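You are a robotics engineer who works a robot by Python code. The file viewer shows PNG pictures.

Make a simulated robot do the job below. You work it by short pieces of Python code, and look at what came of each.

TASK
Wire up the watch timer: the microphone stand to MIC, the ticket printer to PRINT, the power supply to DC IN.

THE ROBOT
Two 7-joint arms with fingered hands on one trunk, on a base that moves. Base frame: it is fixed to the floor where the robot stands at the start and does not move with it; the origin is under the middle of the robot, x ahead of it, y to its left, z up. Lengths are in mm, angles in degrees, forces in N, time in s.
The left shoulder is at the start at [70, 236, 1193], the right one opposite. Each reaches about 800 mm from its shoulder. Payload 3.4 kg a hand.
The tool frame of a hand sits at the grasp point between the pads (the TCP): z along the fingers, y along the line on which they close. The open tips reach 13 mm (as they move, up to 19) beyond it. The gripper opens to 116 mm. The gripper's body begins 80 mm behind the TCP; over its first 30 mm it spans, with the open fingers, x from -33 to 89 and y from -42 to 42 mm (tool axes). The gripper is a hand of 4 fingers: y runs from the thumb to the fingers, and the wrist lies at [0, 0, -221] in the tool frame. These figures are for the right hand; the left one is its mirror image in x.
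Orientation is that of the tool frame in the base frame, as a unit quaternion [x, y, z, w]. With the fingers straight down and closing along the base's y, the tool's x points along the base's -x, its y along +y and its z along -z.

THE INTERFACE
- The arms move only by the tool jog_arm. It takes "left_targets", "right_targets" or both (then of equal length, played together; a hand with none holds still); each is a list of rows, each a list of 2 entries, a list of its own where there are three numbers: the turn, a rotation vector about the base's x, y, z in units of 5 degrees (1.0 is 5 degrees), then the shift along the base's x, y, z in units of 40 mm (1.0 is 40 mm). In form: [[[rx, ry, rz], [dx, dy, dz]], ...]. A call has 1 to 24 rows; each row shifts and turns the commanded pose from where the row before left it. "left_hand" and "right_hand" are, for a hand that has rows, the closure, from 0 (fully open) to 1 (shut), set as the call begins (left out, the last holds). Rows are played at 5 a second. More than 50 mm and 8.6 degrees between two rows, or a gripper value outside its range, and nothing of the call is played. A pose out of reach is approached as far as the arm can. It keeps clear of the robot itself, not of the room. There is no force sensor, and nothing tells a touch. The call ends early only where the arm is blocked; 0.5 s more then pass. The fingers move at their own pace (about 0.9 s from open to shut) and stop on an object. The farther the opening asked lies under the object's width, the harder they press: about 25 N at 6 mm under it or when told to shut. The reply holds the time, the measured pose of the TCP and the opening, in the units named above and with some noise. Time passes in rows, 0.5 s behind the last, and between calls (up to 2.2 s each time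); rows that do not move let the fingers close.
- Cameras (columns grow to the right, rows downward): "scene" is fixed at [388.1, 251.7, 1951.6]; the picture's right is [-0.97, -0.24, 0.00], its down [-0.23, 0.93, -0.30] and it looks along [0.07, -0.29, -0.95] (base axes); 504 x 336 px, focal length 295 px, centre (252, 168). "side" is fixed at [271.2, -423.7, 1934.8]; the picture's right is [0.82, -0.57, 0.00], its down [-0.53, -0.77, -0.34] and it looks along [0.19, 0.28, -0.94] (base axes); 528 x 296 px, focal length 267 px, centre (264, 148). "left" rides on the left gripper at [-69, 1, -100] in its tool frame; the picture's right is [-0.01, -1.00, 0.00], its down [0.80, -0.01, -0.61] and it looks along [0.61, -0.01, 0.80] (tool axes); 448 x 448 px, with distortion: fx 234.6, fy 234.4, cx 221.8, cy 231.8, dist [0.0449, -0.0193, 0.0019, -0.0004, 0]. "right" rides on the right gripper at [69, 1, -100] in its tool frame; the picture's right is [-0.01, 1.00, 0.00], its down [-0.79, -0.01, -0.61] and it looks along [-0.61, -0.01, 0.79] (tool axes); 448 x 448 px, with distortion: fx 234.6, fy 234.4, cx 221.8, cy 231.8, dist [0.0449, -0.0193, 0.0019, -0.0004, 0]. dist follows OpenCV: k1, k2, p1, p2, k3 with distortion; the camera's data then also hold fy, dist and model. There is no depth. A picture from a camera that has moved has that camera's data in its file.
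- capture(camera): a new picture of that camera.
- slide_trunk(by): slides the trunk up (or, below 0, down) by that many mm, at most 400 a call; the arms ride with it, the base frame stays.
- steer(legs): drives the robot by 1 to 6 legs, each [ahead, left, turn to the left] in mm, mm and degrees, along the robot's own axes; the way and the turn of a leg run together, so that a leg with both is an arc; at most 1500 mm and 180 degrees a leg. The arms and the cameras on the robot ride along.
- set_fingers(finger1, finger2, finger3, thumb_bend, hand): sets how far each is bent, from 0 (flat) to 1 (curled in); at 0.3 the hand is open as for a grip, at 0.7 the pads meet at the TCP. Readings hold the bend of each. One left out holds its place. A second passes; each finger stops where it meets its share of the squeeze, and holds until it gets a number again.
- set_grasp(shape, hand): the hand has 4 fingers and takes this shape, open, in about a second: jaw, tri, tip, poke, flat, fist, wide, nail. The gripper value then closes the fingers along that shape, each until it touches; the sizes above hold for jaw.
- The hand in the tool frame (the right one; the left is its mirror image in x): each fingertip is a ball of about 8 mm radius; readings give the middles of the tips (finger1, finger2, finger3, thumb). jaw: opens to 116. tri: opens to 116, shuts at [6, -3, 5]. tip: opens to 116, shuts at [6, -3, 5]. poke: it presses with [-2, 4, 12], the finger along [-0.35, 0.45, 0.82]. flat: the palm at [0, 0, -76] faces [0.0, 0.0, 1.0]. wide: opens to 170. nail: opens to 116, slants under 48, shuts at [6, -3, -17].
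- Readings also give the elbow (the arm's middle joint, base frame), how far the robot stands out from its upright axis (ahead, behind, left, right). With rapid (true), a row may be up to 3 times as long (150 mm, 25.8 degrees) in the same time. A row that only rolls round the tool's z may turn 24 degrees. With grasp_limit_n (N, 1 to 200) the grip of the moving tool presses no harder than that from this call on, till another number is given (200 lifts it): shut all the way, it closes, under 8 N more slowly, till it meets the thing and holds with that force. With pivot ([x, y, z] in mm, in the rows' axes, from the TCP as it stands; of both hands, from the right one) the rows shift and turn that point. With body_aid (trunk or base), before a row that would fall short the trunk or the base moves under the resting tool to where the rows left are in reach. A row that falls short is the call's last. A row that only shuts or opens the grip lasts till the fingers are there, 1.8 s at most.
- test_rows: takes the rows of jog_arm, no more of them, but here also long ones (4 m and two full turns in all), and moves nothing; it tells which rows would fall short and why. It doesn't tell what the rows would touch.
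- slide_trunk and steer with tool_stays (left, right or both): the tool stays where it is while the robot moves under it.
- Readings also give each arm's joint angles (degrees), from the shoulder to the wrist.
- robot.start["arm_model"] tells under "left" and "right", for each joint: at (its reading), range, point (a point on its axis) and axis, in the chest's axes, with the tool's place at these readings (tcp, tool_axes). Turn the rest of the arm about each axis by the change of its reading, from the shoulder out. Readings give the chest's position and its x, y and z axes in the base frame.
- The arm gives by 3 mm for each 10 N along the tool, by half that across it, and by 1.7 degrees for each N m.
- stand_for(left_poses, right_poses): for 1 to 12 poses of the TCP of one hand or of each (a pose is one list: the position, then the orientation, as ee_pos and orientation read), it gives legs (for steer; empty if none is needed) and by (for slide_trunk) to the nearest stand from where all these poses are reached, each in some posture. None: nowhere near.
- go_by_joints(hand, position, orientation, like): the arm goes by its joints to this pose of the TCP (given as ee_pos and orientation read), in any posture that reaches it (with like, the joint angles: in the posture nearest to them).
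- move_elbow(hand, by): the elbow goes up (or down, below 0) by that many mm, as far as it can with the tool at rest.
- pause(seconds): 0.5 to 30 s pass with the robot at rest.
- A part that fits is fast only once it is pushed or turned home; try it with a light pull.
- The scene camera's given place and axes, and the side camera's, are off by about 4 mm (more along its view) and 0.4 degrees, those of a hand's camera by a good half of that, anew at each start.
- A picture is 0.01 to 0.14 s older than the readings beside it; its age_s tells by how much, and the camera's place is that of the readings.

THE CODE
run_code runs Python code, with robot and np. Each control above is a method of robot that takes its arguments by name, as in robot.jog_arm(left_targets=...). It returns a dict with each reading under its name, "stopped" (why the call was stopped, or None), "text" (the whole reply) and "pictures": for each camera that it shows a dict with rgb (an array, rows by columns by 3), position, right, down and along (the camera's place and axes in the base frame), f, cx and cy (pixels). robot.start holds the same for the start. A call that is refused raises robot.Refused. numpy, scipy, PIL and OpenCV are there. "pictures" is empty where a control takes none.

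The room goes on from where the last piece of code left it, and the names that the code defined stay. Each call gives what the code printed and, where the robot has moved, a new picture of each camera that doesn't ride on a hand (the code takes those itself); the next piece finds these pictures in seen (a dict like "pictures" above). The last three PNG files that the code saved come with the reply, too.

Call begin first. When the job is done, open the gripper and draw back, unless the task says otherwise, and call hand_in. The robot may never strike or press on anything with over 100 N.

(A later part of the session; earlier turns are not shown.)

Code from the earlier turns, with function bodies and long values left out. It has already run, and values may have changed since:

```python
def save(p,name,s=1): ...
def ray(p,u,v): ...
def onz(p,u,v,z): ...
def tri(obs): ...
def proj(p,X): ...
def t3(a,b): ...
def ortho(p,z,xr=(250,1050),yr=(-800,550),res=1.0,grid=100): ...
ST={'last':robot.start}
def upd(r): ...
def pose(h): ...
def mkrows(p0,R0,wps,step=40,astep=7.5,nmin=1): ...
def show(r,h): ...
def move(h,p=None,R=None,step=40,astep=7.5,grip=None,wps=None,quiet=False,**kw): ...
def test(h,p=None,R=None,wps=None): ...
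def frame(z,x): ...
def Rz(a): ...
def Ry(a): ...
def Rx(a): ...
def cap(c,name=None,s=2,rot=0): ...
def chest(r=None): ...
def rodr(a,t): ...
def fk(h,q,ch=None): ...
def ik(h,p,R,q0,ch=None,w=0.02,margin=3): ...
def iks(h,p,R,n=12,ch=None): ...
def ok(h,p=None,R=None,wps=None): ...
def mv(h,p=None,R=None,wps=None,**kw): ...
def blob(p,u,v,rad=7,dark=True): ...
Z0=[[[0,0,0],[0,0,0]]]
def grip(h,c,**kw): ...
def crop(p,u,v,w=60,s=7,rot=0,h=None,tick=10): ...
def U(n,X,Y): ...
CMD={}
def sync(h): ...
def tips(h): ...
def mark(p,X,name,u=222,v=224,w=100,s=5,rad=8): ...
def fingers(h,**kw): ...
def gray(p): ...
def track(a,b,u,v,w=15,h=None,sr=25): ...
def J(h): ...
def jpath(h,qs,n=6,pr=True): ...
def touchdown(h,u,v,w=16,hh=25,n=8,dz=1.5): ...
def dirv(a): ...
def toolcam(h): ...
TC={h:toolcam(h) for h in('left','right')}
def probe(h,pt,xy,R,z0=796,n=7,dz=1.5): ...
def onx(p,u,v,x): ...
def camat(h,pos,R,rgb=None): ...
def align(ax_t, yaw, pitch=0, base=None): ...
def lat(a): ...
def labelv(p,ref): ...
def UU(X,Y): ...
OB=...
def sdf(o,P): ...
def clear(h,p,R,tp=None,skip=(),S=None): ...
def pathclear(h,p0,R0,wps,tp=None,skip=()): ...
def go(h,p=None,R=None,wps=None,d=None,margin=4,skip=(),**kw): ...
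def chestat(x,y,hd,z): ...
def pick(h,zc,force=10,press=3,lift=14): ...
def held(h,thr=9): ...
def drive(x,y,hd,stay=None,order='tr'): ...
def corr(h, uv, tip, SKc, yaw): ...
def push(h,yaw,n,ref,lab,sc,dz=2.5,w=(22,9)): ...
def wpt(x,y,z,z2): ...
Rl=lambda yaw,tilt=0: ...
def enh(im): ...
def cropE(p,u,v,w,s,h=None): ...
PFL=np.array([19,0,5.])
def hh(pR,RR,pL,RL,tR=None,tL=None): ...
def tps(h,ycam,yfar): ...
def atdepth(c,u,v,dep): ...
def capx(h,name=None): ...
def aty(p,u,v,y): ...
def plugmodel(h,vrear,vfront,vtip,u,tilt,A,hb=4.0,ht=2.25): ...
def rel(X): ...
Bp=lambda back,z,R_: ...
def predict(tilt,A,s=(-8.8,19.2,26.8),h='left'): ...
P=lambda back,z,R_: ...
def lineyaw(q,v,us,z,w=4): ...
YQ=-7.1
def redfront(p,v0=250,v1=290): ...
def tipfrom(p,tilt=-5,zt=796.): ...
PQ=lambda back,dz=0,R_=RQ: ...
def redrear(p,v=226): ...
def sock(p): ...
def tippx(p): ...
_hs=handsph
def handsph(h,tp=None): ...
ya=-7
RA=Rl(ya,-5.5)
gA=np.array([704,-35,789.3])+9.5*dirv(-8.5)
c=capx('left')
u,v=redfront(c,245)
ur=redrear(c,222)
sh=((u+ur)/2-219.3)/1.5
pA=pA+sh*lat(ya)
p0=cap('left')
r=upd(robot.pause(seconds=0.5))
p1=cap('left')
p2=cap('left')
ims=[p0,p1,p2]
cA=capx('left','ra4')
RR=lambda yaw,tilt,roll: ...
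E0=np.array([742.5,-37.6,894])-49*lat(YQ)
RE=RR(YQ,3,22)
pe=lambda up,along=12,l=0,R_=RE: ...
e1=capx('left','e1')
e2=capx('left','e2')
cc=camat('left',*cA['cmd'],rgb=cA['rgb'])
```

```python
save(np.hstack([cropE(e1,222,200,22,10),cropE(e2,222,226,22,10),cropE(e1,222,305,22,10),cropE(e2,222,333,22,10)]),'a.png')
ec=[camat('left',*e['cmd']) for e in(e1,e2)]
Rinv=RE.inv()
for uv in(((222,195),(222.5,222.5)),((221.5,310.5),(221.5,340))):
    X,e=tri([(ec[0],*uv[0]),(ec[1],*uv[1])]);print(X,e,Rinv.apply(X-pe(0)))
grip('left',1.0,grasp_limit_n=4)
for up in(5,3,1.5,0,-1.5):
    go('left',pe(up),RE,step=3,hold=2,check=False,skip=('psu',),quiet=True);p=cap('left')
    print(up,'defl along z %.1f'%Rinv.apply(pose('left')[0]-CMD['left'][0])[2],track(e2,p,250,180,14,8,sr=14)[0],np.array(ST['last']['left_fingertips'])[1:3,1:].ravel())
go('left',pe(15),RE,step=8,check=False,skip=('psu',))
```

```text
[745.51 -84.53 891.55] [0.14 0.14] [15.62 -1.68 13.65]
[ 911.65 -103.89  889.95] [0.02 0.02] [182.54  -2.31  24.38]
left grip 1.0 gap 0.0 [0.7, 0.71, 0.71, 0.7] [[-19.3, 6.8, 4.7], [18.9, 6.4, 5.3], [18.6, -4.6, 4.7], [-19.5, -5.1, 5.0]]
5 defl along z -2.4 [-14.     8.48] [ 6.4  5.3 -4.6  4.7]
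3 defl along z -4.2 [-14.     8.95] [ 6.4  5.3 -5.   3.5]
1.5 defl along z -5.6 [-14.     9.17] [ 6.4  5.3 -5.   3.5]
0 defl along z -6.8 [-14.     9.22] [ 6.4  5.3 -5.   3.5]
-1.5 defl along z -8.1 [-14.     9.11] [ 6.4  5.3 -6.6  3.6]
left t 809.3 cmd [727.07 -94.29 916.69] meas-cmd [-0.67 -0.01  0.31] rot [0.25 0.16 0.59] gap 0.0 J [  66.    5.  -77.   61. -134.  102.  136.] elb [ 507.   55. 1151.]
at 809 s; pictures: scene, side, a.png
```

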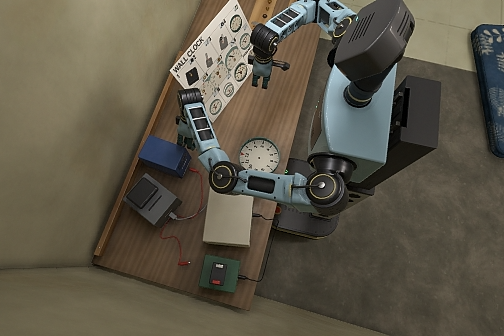

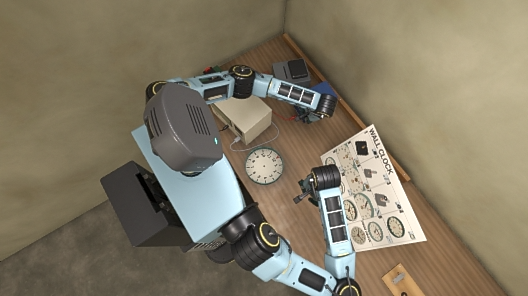

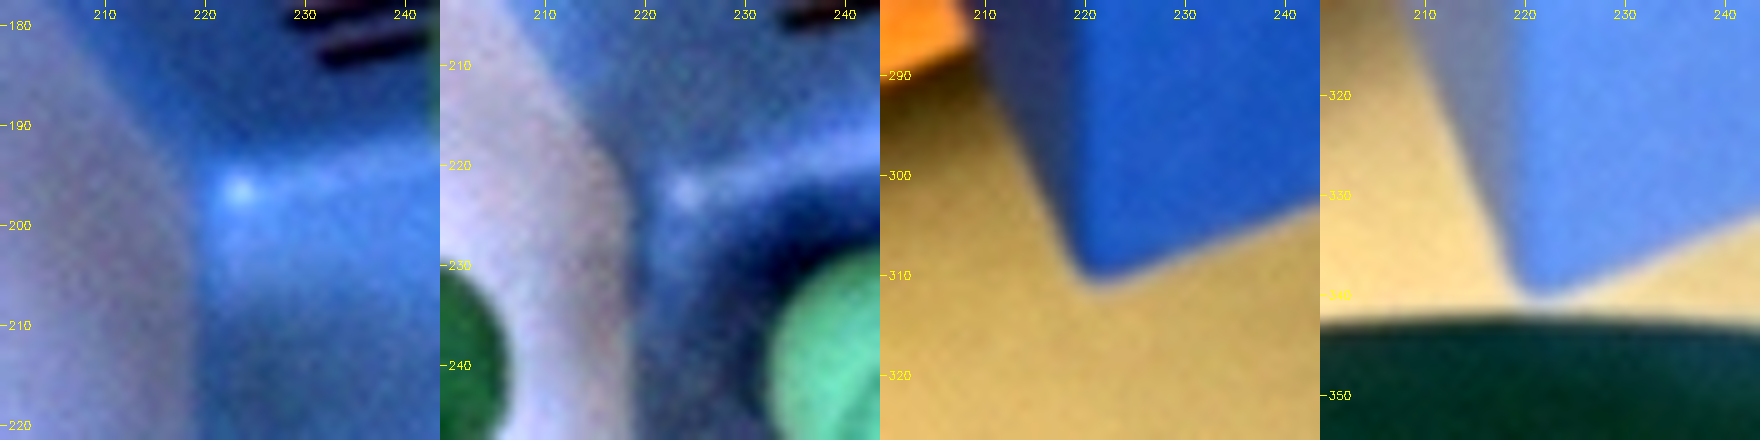

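```python
OB['psu']['z']=(781,899.5)
RE=RR(YQ,1,22)
pe2=lambda up:pe(up,22,1.0,RE)
ya=-5;RA=Rl(ya,-5)
gA=np.array([704.3,-34.0,789.3])+9.5*dirv(-6);pA=gA-RA.apply(PFL);print(pA,clear('left',pA,RA,tps('left',16,16))[:3])
go('left',wps=[([705,-70,930],RR(YQ,0,10)),([690,-36,915],RA),(pA+[0,0,40],RA)],step=20,margin=1,grip=0.85,grasp_limit_n=200)
go('left',pA+[0,0,8],RA,step=12,hold=2,margin=1)
c=capx('left');u,v=redfront(c,245);ur=redrear(c,222);print(u,v,ur)
sh=((u+ur)/2-219.3)/1.5;pA=pA+sh*lat(ya)
go('left',np.r_[pA[:2],793.6],RA,step=5,hold=2,check=False,margin=1)
grip('left',0.885);p0=cap('left')
grip('left',1.0,grasp_limit_n=3.5);r=upd(robot.pause(seconds=0.5));print(r['left_fingertips'],pose('left')[0])
p1=cap('left');print(tippx(p1))
go('left',wps=[(CMD['left'][0]+[0,0,15]-4*dirv(ya),RA),([688,-45,870],RR(YQ,-3,6)),([690,-75,925],RR(YQ,0,16)),(pe2(20),RE),(pe2(13),RE)],step=18,astep=4,hold=1,margin=0.5)
p2=capx('left','seat0');print(tippx(p2),ST['last']['left_fingertips'])
save(np.hstack([cropE(p,220,245,22,9,h=45) for p in (p0,p1,p2)]),'b.png')
```

```text
[695.33 -33.38 795.94] [(1.3, 'table', 'tip1'), (4.7, 'psu', 'palm'), (21.7, 'timer', 'cam')]
left t 811.7 cmd [695.33 -33.38 835.94] meas-cmd [-1.23 -0.02  0.56] rot [0.26 0.27 0.28] gap 16.8 J [  53.   23.  -66.   69. -121.   88.  126.] elb [ 467.  143. 1104.]
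left t 812.8 cmd [695.33 -33.38 803.94] meas-cmd [-0.03 -0.02  0.96] rot [0.26 0.27 0.28] gap 16.8 J [  51.   20.  -68.   63. -122.   84.  123.] elb [ 467.  129. 1098.]
219.6787883428989 258.1149748164552 219.93002965164624
left t 814.0 cmd [695.36 -33.05 793.6 ] meas-cmd [-0.06 -1.05  1.6 ] rot [0.26 0.15 0.28] gap 16.9 J [  51.   19.  -68.   61. -123.   83.  123.] elb [ 468.  128. 1096.]
left grip 0.885 gap 12.9 [0.66, 0.66, 0.65, 0.65] [[-19.5, 12.0, 4.4], [18.9, 13.8, 5.0], [19.2, -14.9, 5.3], [-19.2, -14.3, 5.4]]
left grip 1.0 gap 0.0 [0.7, 0.67, 0.69, 0.7] [[-19.2, 5.4, 5.9], [19.3, 12.8, 4.8], [18.8, -10.5, 5.0], [-18.0, -6.0, 4.9]]
[[-19.2, 5.4, 5.9], [19.3, 12.8, 4.8], [18.8, -10.5, 5.0], [-18.0, -6.0, 4.9]] [694.3 -33.1 796.5]
(array([220.69, 272.71]), np.float64(3.9772809975839096))
left t 821.0 cmd [738.07 -94.16 915.48] meas-cmd [-1.17 -0.64 -0.18] rot [0.12 0.09 0.31] gap 0.0 J [  67.    2.  -77.   54. -133.  101.  132.] elb [ 508.   41. 1155.]
(array([217.59, 272.29]), np.float64(0.3284983171354791)) [[-19.2, 5.4, 5.9], [19.3, 12.8, 4.8], [18.8, -10.5, 5.0], [-18.6, -4.4, 5.6]]
at 821 s; pictures: scene, side, b.png
```

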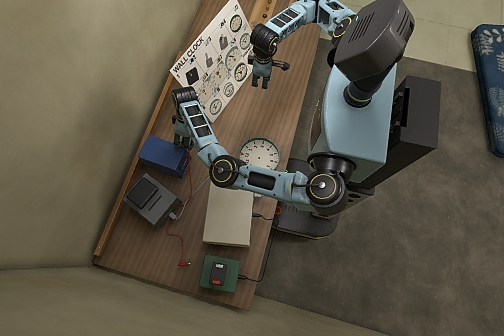

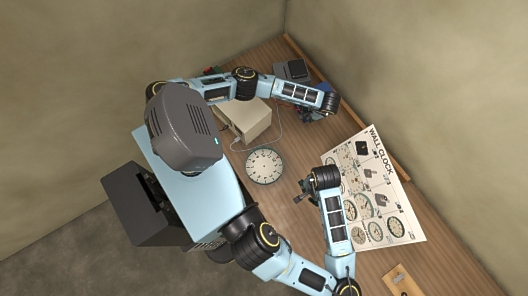

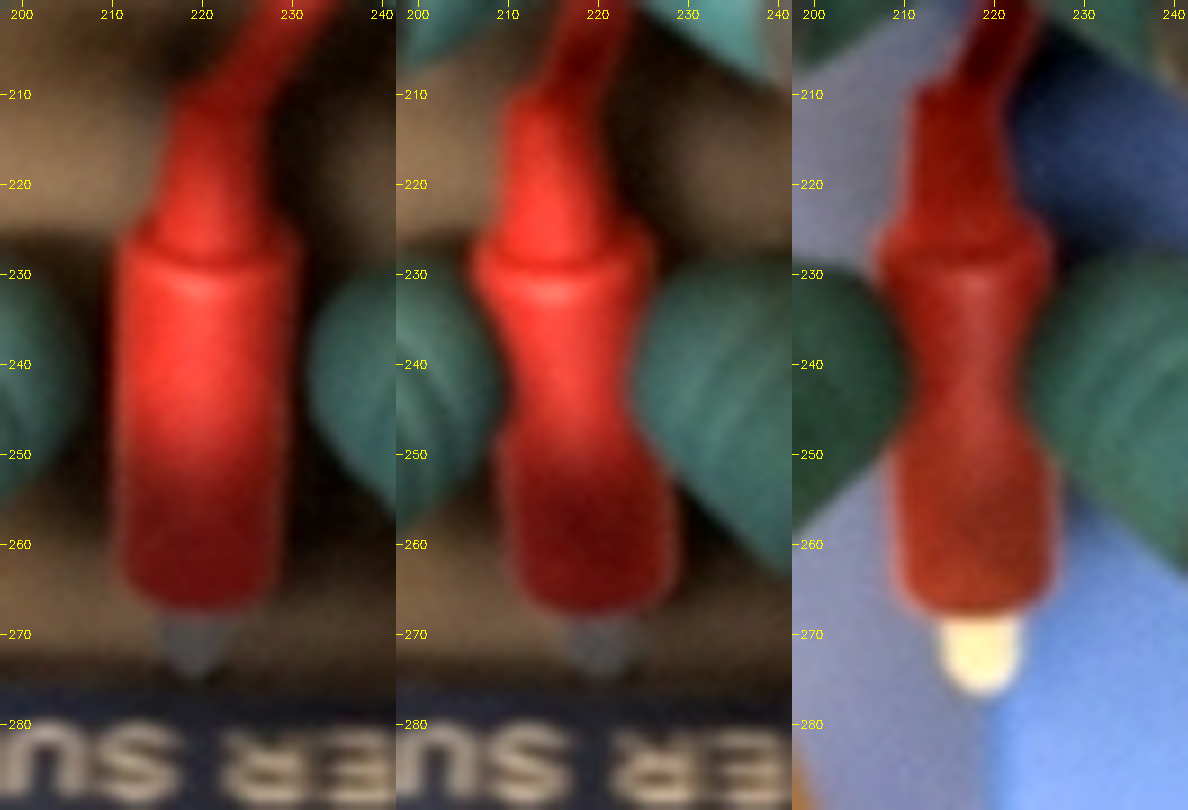

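```python
pe3=lambda up:pe2(up)+RE.apply([0,-3.0,0])
ref=p2;ims=[p2];f0=redfront(p2)
for up in(10.5,8.5,7,5.8,4.6):
    go('left',pe3(up),RE,step=3,hold=1,check=False,skip=('psu',),quiet=True);p=cap('left');ims.append(p)
    f=redfront(p);rv=track(ref,p,216,222,8,10,sr=8)[0];g=0.66*rv[1]+0.34*(f[1]-f0[1])
    print(up,'defl %.1f'%RE.inv().apply(pose('left')[0]-CMD['left'][0])[2],'front %.1f %.1f'%(f[0]-f0[0],f[1]-f0[1]),'rear',rv,'grip shift %.1f'%g,np.array(ST['last']['left_fingertips'])[1:3,1:].ravel())
    if g>2.9:break
save(np.hstack([cropE(p,220,245,18,8,h=45) for p in ims]),'a.png')
```

```text
10.5 defl -2.6 front 0.1 -0.5 rear [-0.18  0.2 ] grip shift -0.0 [ 12.8   4.8 -10.5   5. ]
8.5 defl -2.5 front 0.1 -0.9 rear [-0.11  1.42] grip shift 0.6 [ 12.8   4.8 -10.5   5. ]
7 defl -3.8 front -0.2 -1.4 rear [0.27 2.13] grip shift 0.9 [ 13.1   3.5 -10.5   5. ]
5.8 defl -4.5 front -0.1 -1.8 rear [0.25 3.05] grip shift 1.4 [ 13.1   3.5 -10.5   5. ]
4.6 defl -4.4 front -0.1 -1.7 rear [0.1  2.99] grip shift 1.4 [ 13.1   3.5 -10.5   5. ]
at 824 s; pictures: scene, side, a.png
```

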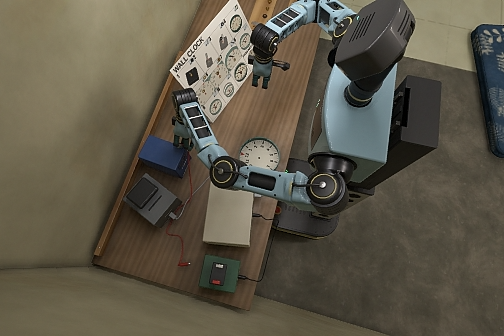

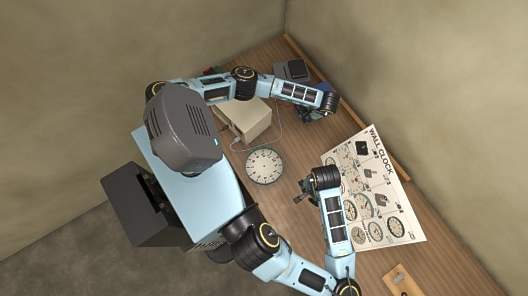

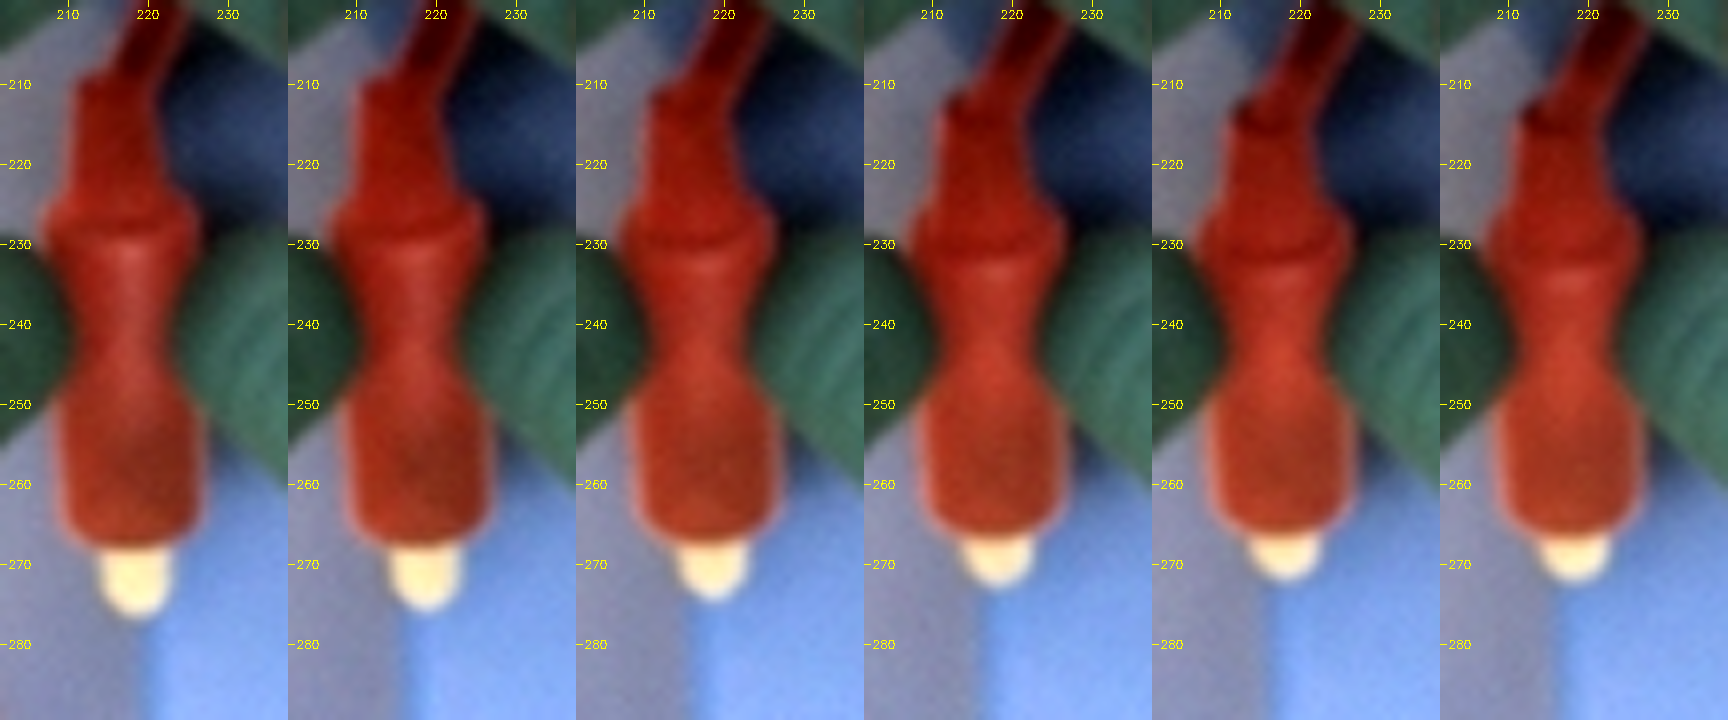

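```python
def seatinfo(tag):
    p=cap('left');f=redfront(p);rv=track(ref,p,216,222,8,10,sr=10)[0];g=0.66*rv[1]+0.34*(f[1]-f0[1])
    print(tag,'defl %.1f'%RE.inv().apply(pose('left')[0]-CMD['left'][0])[2],'front %.1f %.1f'%(f[0]-f0[0],f[1]-f0[1]),'rear',rv,'grip shift %.1f'%g,np.array(ST['last']['left_fingertips'])[1:3,1:].ravel());return p,g
ims=[ims[-1]]
go('left',pe3(5.2),RE,step=3,check=False,skip=('psu',),quiet=True)
upd(robot.jog_arm(left_targets=Z0*3,left_hand=1.0,grasp_limit_n=1))
p,g=seatinfo('1N');ims.append(p)
save(np.hstack([cropE(p,220,245,25,10,h=45) for p in ims]),'b.png')
```

```text
1N defl -0.9 front 0.7 1.2 rear [1.35 0.63] grip shift 0.8 [ 13.1   3.5 -12.2   4.6]
at 825 s; pictures: scene, side, b.png
```

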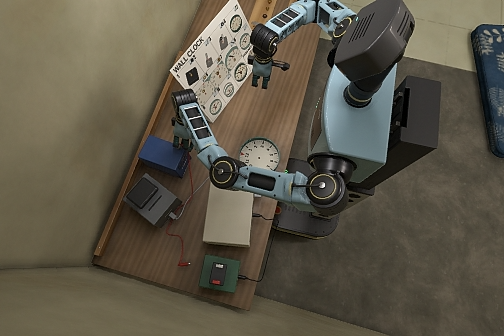

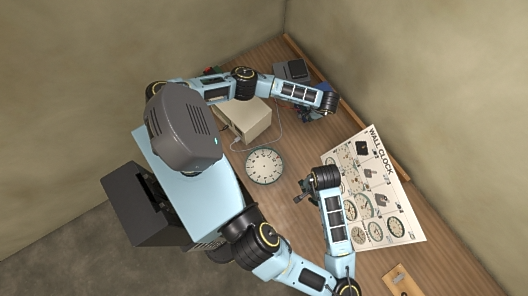

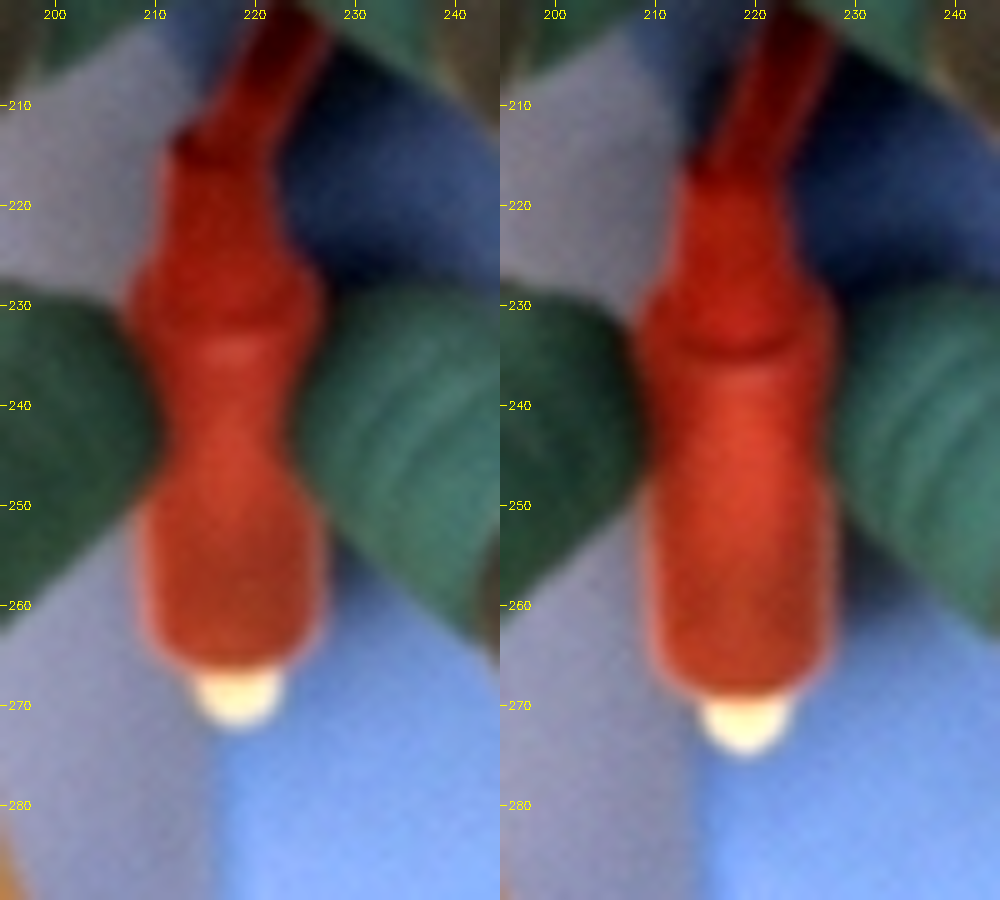

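```python
ims=[p]
go('left',pe3(6.0),RE,step=3,check=False,skip=('psu',),quiet=True)
for F in(4,12):
    upd(robot.jog_arm(left_targets=Z0*3,left_hand=1.0,grasp_limit_n=F));p=cap('left');ims.append(p);print(F,redfront(p),ST['last']['left_fingertips'])
go('left',pe3(11),RE,step=3,check=False,skip=('psu',),quiet=True);p=cap('left');ims.append(p);print(redfront(p))
upd(robot.pause(seconds=5));p=cap('left');ims.append(p);print(redfront(p),ST['last']['left_fingertips'])
save(np.hstack([cropE(p,220,245,20,9,h=45) for p in ims]),'a.png')
```

```text
4 (np.float64(217.57331420135355), np.float64(268.0122283395116)) [[-18.5, 7.0, 6.8], [19.1, 13.1, 4.4], [18.6, -10.4, 5.0], [-19.1, -5.9, 4.7]]
12 (np.float64(217.41783602376924), np.float64(268.1487966927262)) [[-19.3, 5.9, 5.0], [19.3, 12.8, 4.6], [19.4, -9.9, 5.1], [-18.2, -3.9, 5.1]]
(np.float64(217.07220052628557), np.float64(267.89758164659554))
(np.float64(217.18662301745627), np.float64(268.0244295743344)) [[-19.3, 5.9, 5.0], [19.3, 12.8, 4.6], [19.4, -9.9, 5.1], [-18.2, -3.9, 5.1]]
at 834 s; pictures: scene, side, a.png
```

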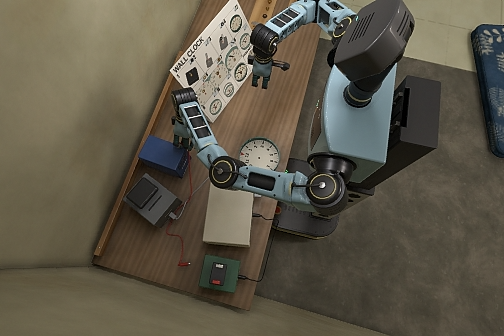

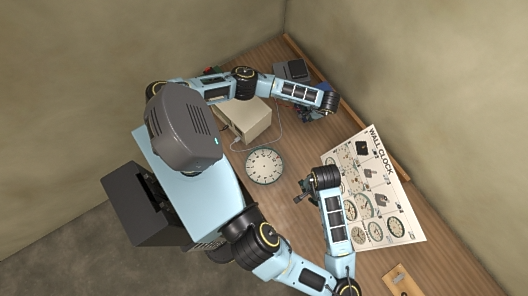

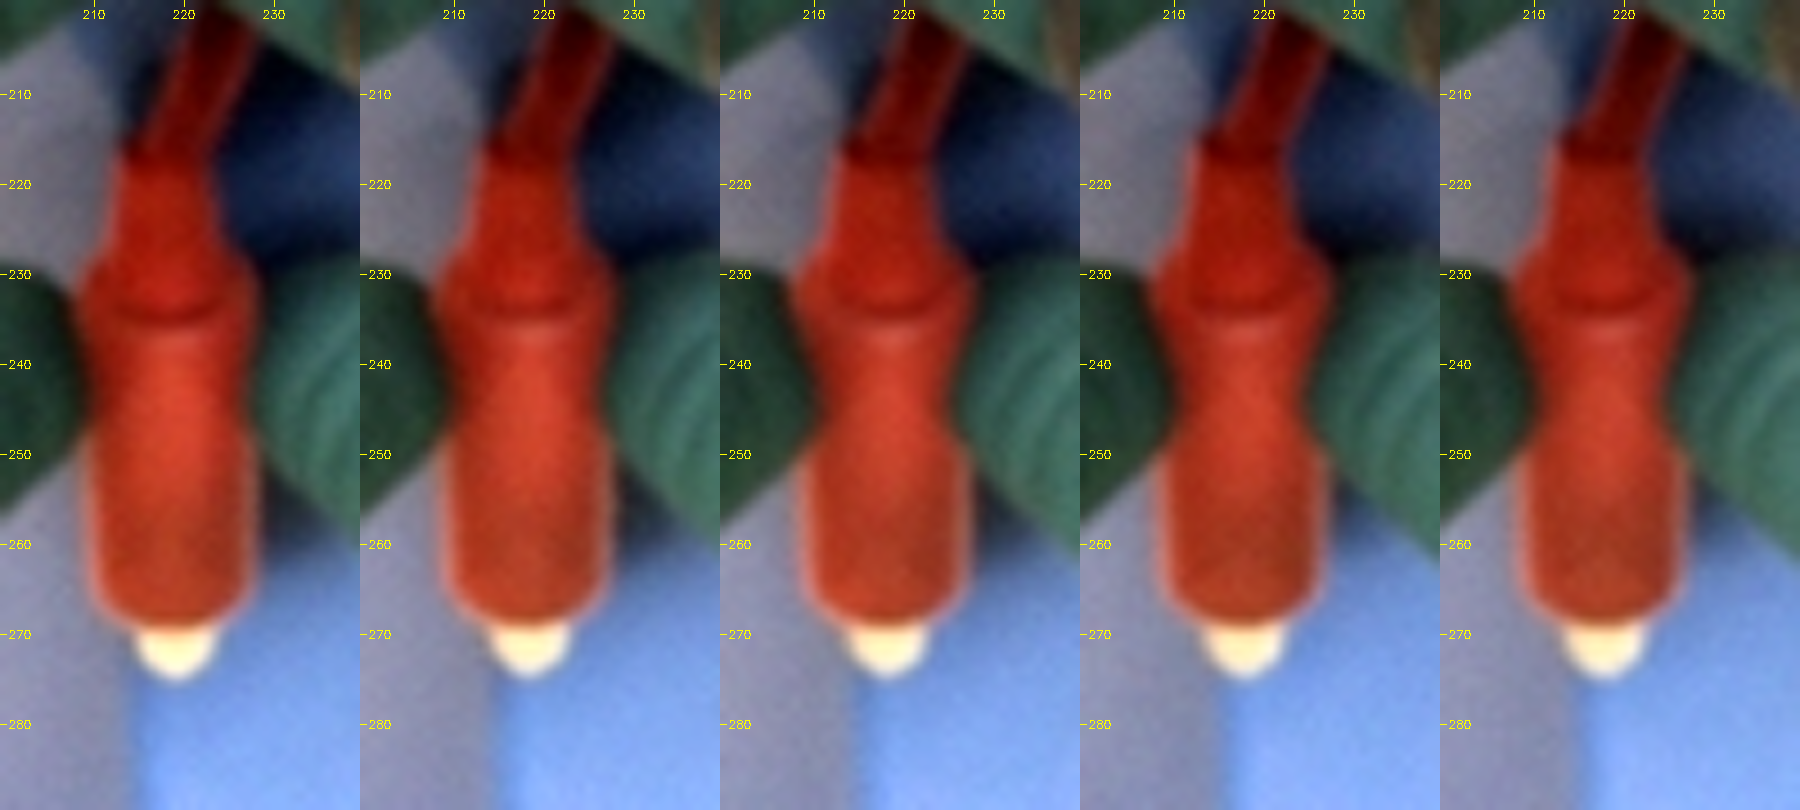

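```python
def redmodel(vr,vf,u,zA):
    best=None
    for th in np.arange(-12,14,0.25):
        P_,s_=plugmodel('left',vr,vf,vf,u,th,np.array([19,0,zA]),5.5,5.5)
        e=abs(s_[1]-s_[0]-27.7)
        if best is None or e<best[0]:best=(e,th,P_,s_)
    e,th,P_,s_=best;a=np.array([np.cos(np.radians(th)),0,np.sin(np.radians(th))])
    tip=P_[1]+9.4*a;return th,s_[:2],tip,proj(TC['left'],[tip])[0]
print(redmodel(229.3,269.3,220.3,8.0))
for zA in(4,4.7,5.5):print(redmodel(234.8,268.9,217.3,zA))
```

```text
(np.float64(-11.25), array([-9.81, 17.92]), array([45.79, -0.57,  2.67]), array([220.29, 276.19]))
(np.float64(1.75), array([-11.86,  15.86]), array([44.25,  1.3 ,  4.77]), array([217.5 , 272.21]))
(np.float64(1.25), array([-11.16,  16.51]), array([44.91,  1.31,  5.27]), array([217.5 , 272.33]))
(np.float64(0.75), array([-10.4 ,  17.26]), array([45.65,  1.32,  5.85]), array([217.5 , 272.45]))
at 834 s; pictures: none, as the robot has not moved
```

```python
for vr,vf,th in((230,270,-5),(229.6,267.6,-5),(231.3,269.7,-5.5),(225,263.3,-5)):
    P_,s_=plugmodel('left',vr,vf,vf,220,th,np.array([19,0,8.0]),5.5,5.5);print(s_[:2],s_[1]-s_[0])
def redmodel(vr,vf,u,zA,L=29.3):
    best=None
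    for th in np.arange(-12,14,0.25):
        P_,s_=plugmodel('left',vr,vf,vf,u,th,np.array([19,0,zA]),5.5,5.5)
        e=abs(s_[1]-s_[0]-L)
        if best is None or e<best[0]:best=(e,th,P_,s_)
    e,th,P_,s_=best;a=np.array([np.cos(np.radians(th)),0,np.sin(np.radians(th))])
    tip=P_[1]+8.6*a;return th,s_[:2],tip,proj(TC['left'],[tip])[0]
print(redmodel(229.3,269.3,220.3,8.0))
for zA in(4,4.7,5.5):print(redmodel(234.8,268.9,217.3,zA))
```

```text
[-10.56  19.5 ] 30.057016711978967
[-10.83  17.5 ] 28.324666792578455
[-9.58 19.15] 28.728663346374045
[-13.87  13.98] 27.854373472037587
(np.float64(-6.5), array([-10.71,  18.63]), array([46.05, -0.57,  4.92]), array([220.3 , 273.91]))
(np.float64(4.75), array([-12.71,  16.58]), array([44.09,  1.31,  6.08]), array([217.51, 270.58]))
(np.float64(4.5), array([-12.05,  17.32]), array([44.84,  1.33,  6.73]), array([217.5 , 270.63]))
(np.float64(4.0), array([-11.24,  18.09]), array([45.63,  1.34,  7.36]), array([217.5 , 270.75]))
at 834 s; pictures: none, as the robot has not moved
```

```python
tipD=np.array([44.9,1.3,5.4]);RQ2=Rl(YQ,1.5)
SQ3=np.array([744.1,-38.6,818.6]);nq=dirv(YQ)
go('left',wps=[(pe3(22),RE),([690,-80,925],RR(YQ,1.5,14)),([686,-45,870],RR(YQ,1.5,5)),(SQ3-12*nq+[0,0,-3]-RQ2.apply(tipD),RQ2),(SQ3-8*nq-RQ2.apply(tipD),RQ2)],step=18,astep=4,hold=2,margin=0.5)
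ims=[];dist=8;s0=cap('scene')
for adv in(3,2):
    p=cap('left');ims.append(p);u,v=redfront(p);tp_=np.array([u+0.2,v+4.2]);sp,sc=sock(p)
    dz=(sp[1]-0.98*dist-tp_[1]-0.4)/1.12;dl=(sp[0]-tp_[0])/1.45
    print('dist',dist,'tip',tp_,'socket',sp,'%.2f'%sc,'dz %.1f dl %.1f'%(dz,dl),'tip meas',pose('left')[0]+pose('left')[1].apply(tipD))
    if abs(dz)>4 or abs(dl)>4:break
    go('left',d=adv*nq+[0,0,dz*0.8]+dl*0.8*lat(YQ),step=5,hold=2,check=False,margin=1,quiet=True);dist-=adv
p=cap('left');ims.append(p);print(dist,redfront(p),sock(p),'tip meas',pose('left')[0]+pose('left')[1].apply(tipD))
save(np.hstack([cropE(p,220,265,22,12,h=40) for p in ims]),'b.png')
```

```text
left t 836.5 cmd [691.64 -30.76 822.82] meas-cmd [-1.94 -1.04  0.28] rot [0.1  0.12 0.22] gap 0.0 J [  50.   28.  -69.   78. -125.   82.  128.] elb [ 456.  165. 1099.]
dist 8 tip [217.5  273.53] socket [218.14 283.54] 0.97 dz 1.6 dl 0.4 tip meas [734.24 -38.48 818.78]
dist 5 tip [217.54 273.52] socket [217.07 279.1 ] 0.97 dz 0.3 dl -0.3 tip meas [737.64 -37.19 821.28]
3 (np.float64(217.46051630872284), np.float64(269.447767812217)) (array([216.99, 276.48]), np.float32(0.94611883)) tip meas [739.74 -39.29 820.18]
at 839 s; pictures: scene, side, b.png
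```

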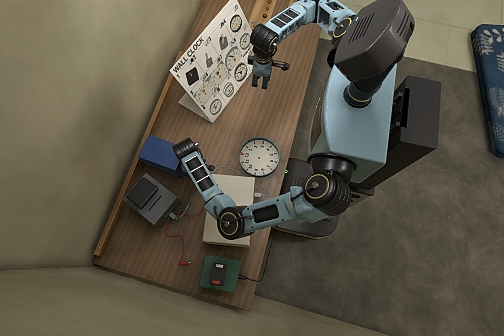

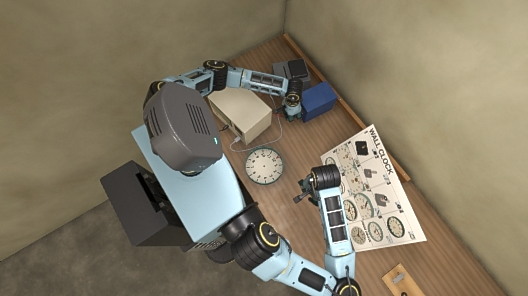

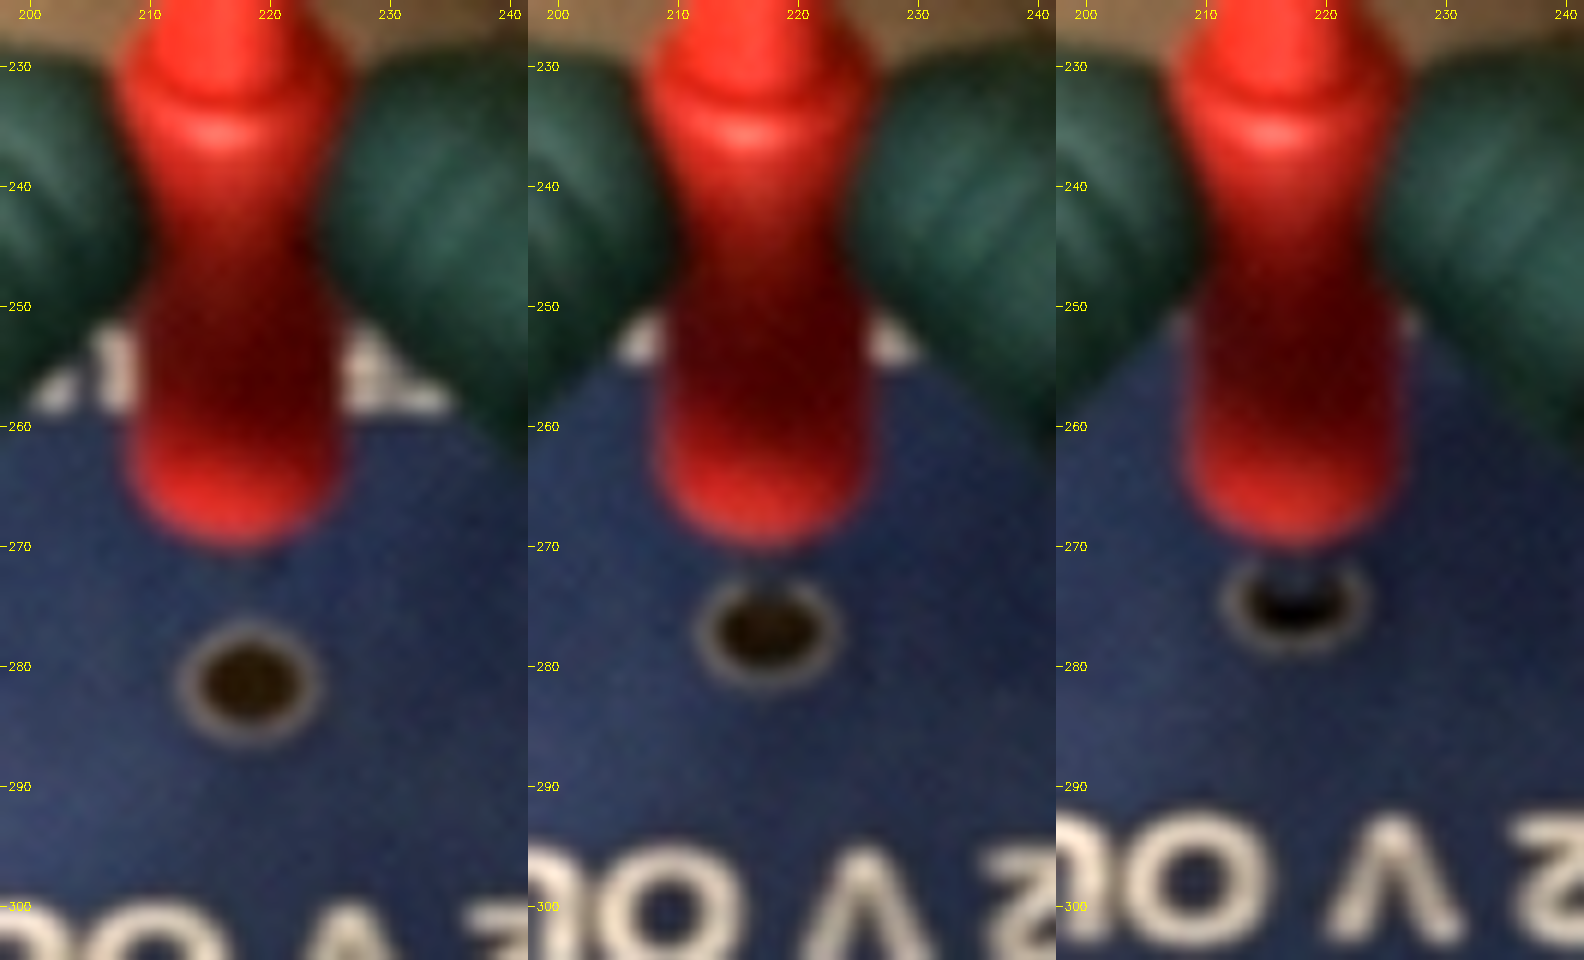

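```python
ref=p;f0=redfront(p);ims=[p]
go('left',d=[0,0,-1.0]+1.0*nq,hold=1,check=False,margin=0,quiet=True)
for k in range(5):
    p=cap('left');ims.append(p);f=redfront(p);l=track(ref,p,217,298,32,8,sr=18)[0]
    print(k,'plug %.1f %.1f'%(f[0]-f0[0],f[1]-f0[1]),'label',l,'defl %.1f'%((pose('left')[0]-CMD['left'][0])@nq),np.array(ST['last']['left_fingertips'])[1:3,1])
    if abs(f[1]-f0[1])>1.6 or k==4:break
    go('left',d=1.8*nq,hold=1,check=False,margin=0,quiet=True)
save(np.hstack([cropE(p,218,262,18,8,h=45) for p in ims]),'a.png')
```

```text
0 plug 0.0 -0.0 label [1.07 0.74] defl -1.1 [12.8 -9.9]
1 plug 0.6 0.5 label [ 1.05 -1.61] defl -2.9 [12.8 -9.9]
2 plug 0.4 0.2 label [ 0.7  -2.65] defl -1.0 [12.8 -9.9]
3 plug 0.1 -0.0 label [ 0.14 -4.1 ] defl -2.5 [12.8 -9.9]
4 plug -0.2 0.1 label [-0.43 -4.23] defl -3.7 [12.8 -9.9]
at 841 s; pictures: scene, side, a.png
```

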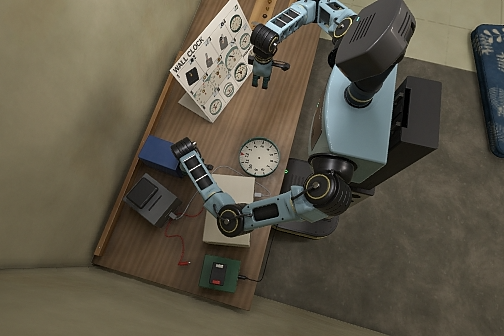

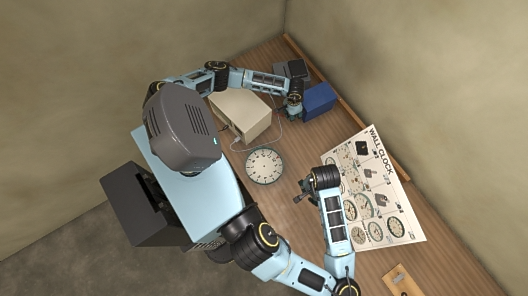

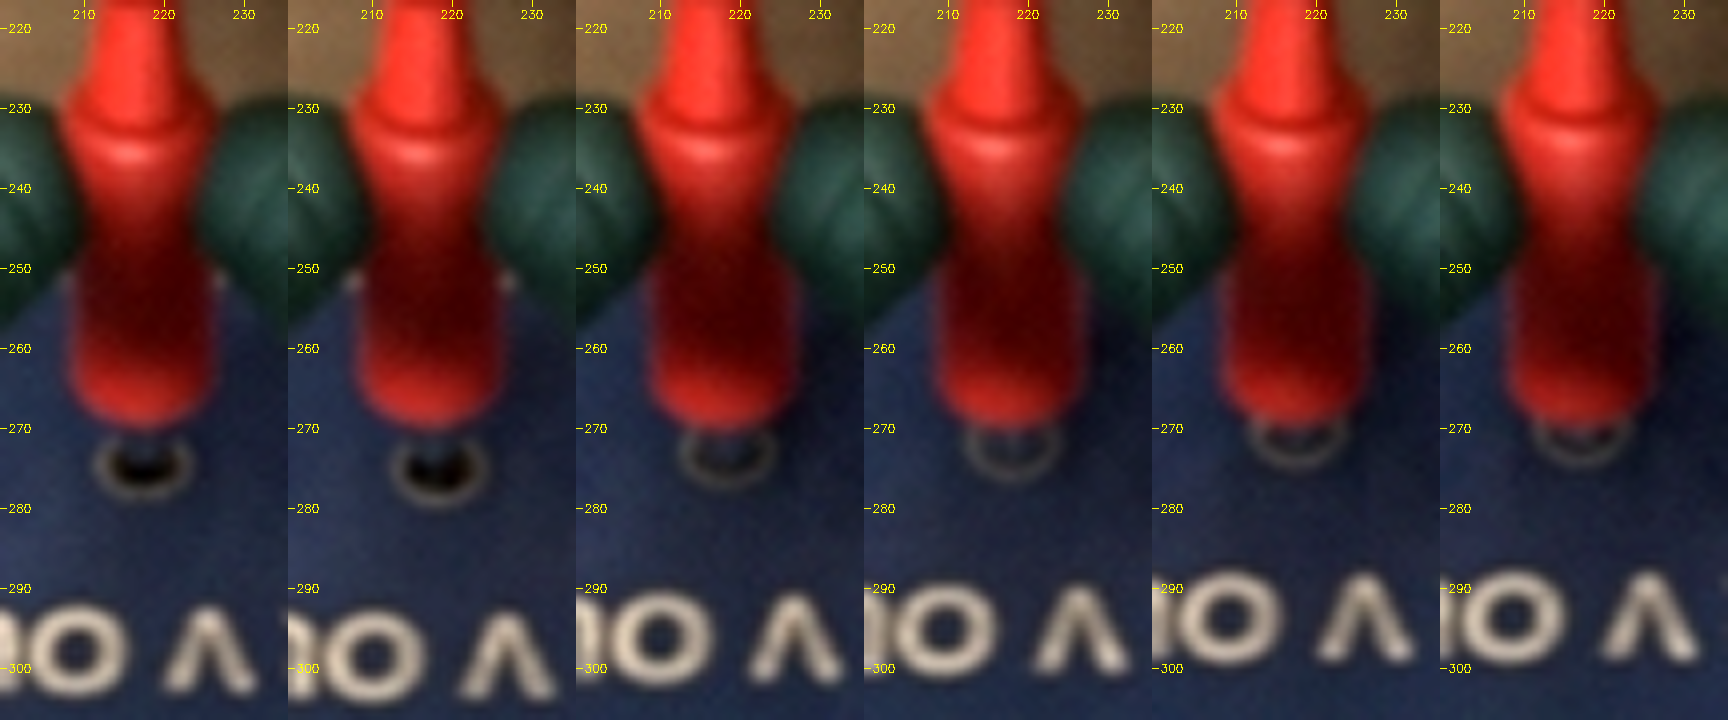

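```python
ims=[p]
print(proj(s0,[[897,-8,899]]))
for k in range(5):
    go('left',d=2.0*nq,hold=1,check=False,margin=-3,quiet=True)
    p=cap('left');ims.append(p);f=redfront(p);l=track(ref,p,217,298,32,8,sr=18)[0];sp=track(s0,cap('scene'),143,157,7,sr=4)[0]
    print(k,'plug %.1f %.1f'%(f[0]-f0[0],f[1]-f0[1]),'label',l,'rel %.1f'%(l[1]-(f[1]-f0[1])),'defl %.1f'%((pose('left')[0]-CMD['left'][0])@nq),'psu',sp,np.array(ST['last']['left_fingertips'])[1:3,1])
    if abs(f[1]-f0[1])>2.5 or np.abs(sp).max()>0.4:break
save(np.hstack([cropE(p,218,262,18,8,h=45) for p in ims]),'b.png')
```

```text
[[137.47 157.68]]
0 plug 0.0 -0.2 label [-0.07 -5.27] rel -5.1 defl -4.3 psu [0.01 0.02] [12.8 -9.9]
1 plug -0.2 -2.9 label [-0.66 -8.29] rel -5.4 defl -4.6 psu [0.01 0.02] [12.8 -8.7]
at 843 s; pictures: scene, side, b.png
```

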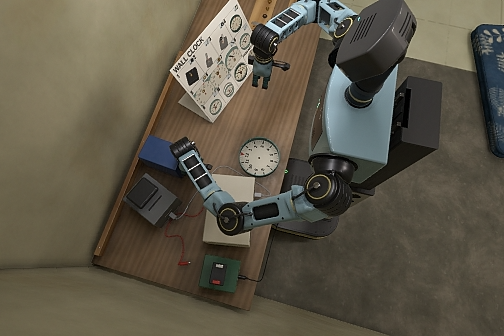

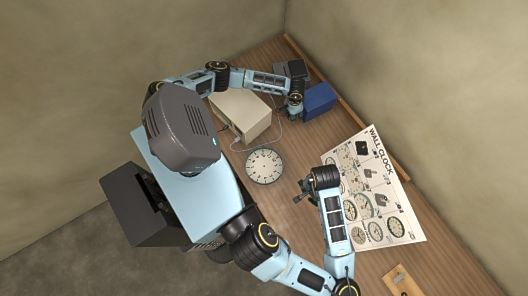

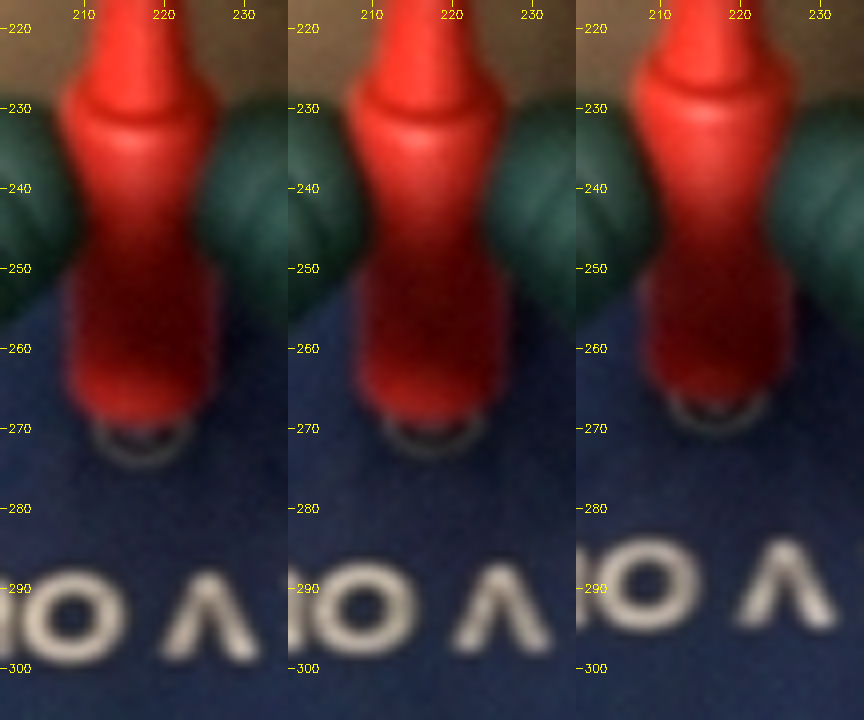

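```python
go('left',d=-3.2*nq,hold=1,check=False,margin=-3,quiet=True)
p0=cap('left');BL=np.array([19,0,4.7])
print('ball meas',pose('left')[0]+pose('left')[1].apply(BL),'cmd',CMD['left'][0]+CMD['left'][1].apply(BL))
grip('left',0.86,grasp_limit_n=200)
p1=cap('left');print(redfront(p0),redfront(p1))
B=CMD['left'][0]+CMD['left'][1].apply(BL)
RQ5=Rl(YQ,5)
go('left',B-20*nq-RQ5.apply(BL),RQ5,step=7,astep=2,hold=2,check=False,margin=-3)
p2=capx('left');print('ball meas',pose('left')[0]+pose('left')[1].apply(BL))
save(np.hstack([cropE(p,218,262,22,9,h=50) for p in(p0,p1,p2)]),'a.png')
```

```text
ball meas [722.56 -34.72 819.52] cmd [724.52 -34.75 819.09]
left grip 0.86 gap 16.3 [0.64, 0.64, 0.64, 0.64] [[-19.8, 16.1, 5.3], [18.5, 17.0, 4.3], [18.5, -16.9, 5.1], [-19.4, -16.3, 4.5]]
(np.float64(217.50159789799696), np.float64(266.98639603712087)) (np.float64(217.76708802002452), np.float64(266.2584830978249))
left t 845.5 cmd [685.48 -29.89 822.12] meas-cmd [-1.78  0.59  0.88] rot [ 0.29 -0.19  0.23] gap 16.4 J [  48.   31.  -69.   84. -128.   80.  132.] elb [ 445.  177. 1095.]
ball meas [702.91 -31.6  820.02]
at 845 s; pictures: scene, side, a.png
```

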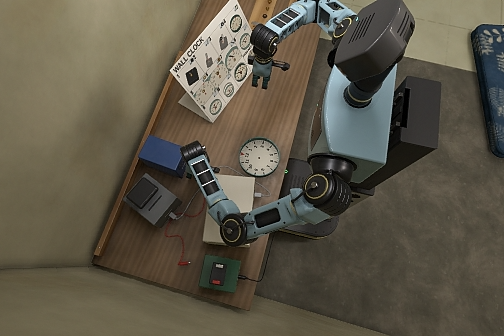

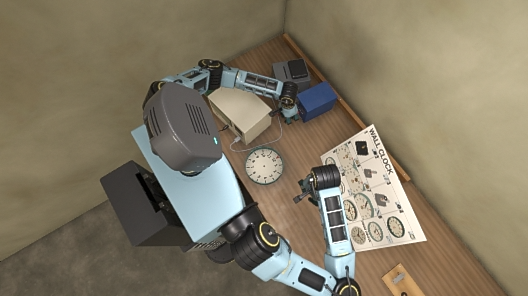

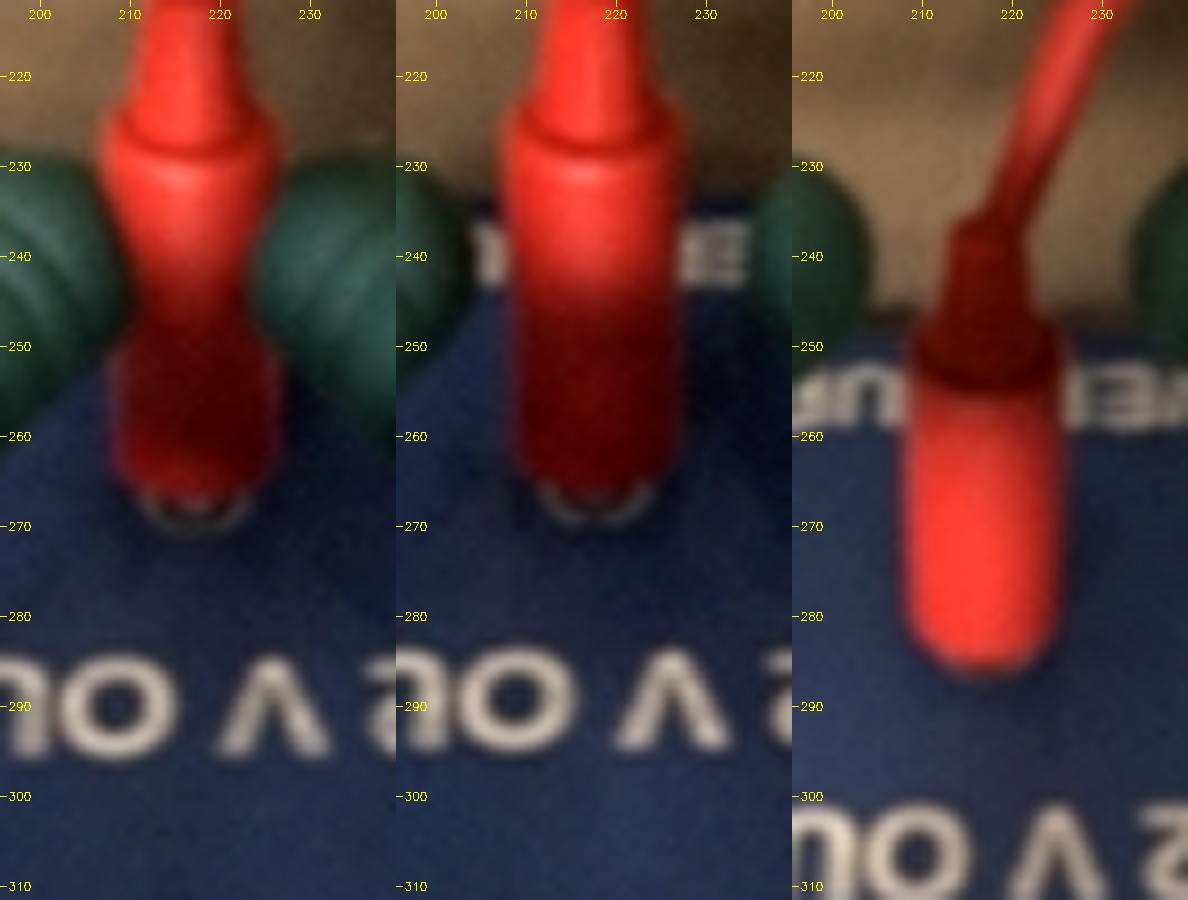

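```python
cc=camat('left',*p2['cmd'])
def axis_from(cc,uvf,uvr,zf,L=28.6):
    F=onz(cc,*uvf,zf+5.3);o,d=ray(cc,*uvr)
    ts=np.linspace(100,220,1201);Pp=o+ts[:,None]*d;k=np.argmin(np.abs(np.linalg.norm(Pp-F,axis=1)-L)+1e3*(np.abs(Pp[:,2]-F[2])>12))
    return F-[0,0,5.3],Pp[k]-[0,0,5.3]
F_,R_=axis_from(cc,(216.7,286.3),(216.7,255.2),819.3);print(F_,R_,'ball',CMD['left'][0]+CMD['left'][1].apply(BL))
```

```text
[740.49 -38.59 819.3 ] [712.28 -34.94 816.28] ball [704.67 -32.28 819.09]
at 845 s; pictures: none, as the robot has not moved
```

```python
c1=camat('left',B-RQ2.apply(BL),RQ2);print(axis_from(c1,(217.7,266.3),(217.3,228.6),819.3))
go('left',d=-1.2*lat(YQ)+[0,0,-2.8],hold=2,check=False,margin=-3,quiet=True)
ims=[cap('left')]
grip('left',1.0,grasp_limit_n=6);upd(robot.jog_arm(left_targets=Z0*2,left_hand=1.0,grasp_limit_n=12));ims.append(cap('left'));print(ST['last']['left_fingertips'])
go('left',d=[0,0,2.4]+1.5*nq,hold=1,check=False,margin=-3,quiet=True);ims.append(cap('left'))
ref=ims[-1];f0=redfront(ref,262,300)
for k in range(2):
    go('left',d=2.2*nq,hold=1,check=False,margin=-3,quiet=True)
    p=cap('left');ims.append(p);f=redfront(p,262,300);l=track(ref,p,217,304,32,8,sr=18)[0];sp=track(s0,cap('scene'),143,157,7,sr=4)[0]
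    print(k,'plug %.1f %.1f'%(f[0]-f0[0],f[1]-f0[1]),'label',l,'rel %.1f'%(l[1]-(f[1]-f0[1])),'defl %.1f'%((pose('left')[0]-CMD['left'][0])@nq),'psu',sp,np.array(ST['last']['left_fingertips'])[1:3,1])
save(np.hstack([cropE(p,218,268,20,8,h=50) for p in ims]),'b.png')
```

```text
(array([738.46, -37.55, 819.3 ]), array([710.11, -34.17, 817.73]))
left grip 1.0 gap 0.0 [0.7, 0.68, 0.7, 0.7] [[-18.7, 5.5, 6.0], [19.0, 9.9, 4.9], [18.3, -8.3, 4.8], [-19.4, -4.8, 6.8]]
[[-18.5, 4.8, 5.8], [19.0, 9.9, 4.9], [19.3, -6.5, 5.5], [-19.3, -5.2, 4.4]]
0 plug 0.7 -0.3 label [ 1.06 -0.54] rel -0.2 defl -4.3 psu [0.02 0.01] [10.4 -6.5]
1 plug 0.7 -0.1 label [ 0.61 -3.58] rel -3.5 defl -2.5 psu [0.02 0.01] [10.4 -6.5]
at 855 s; pictures: scene, side, b.png
```

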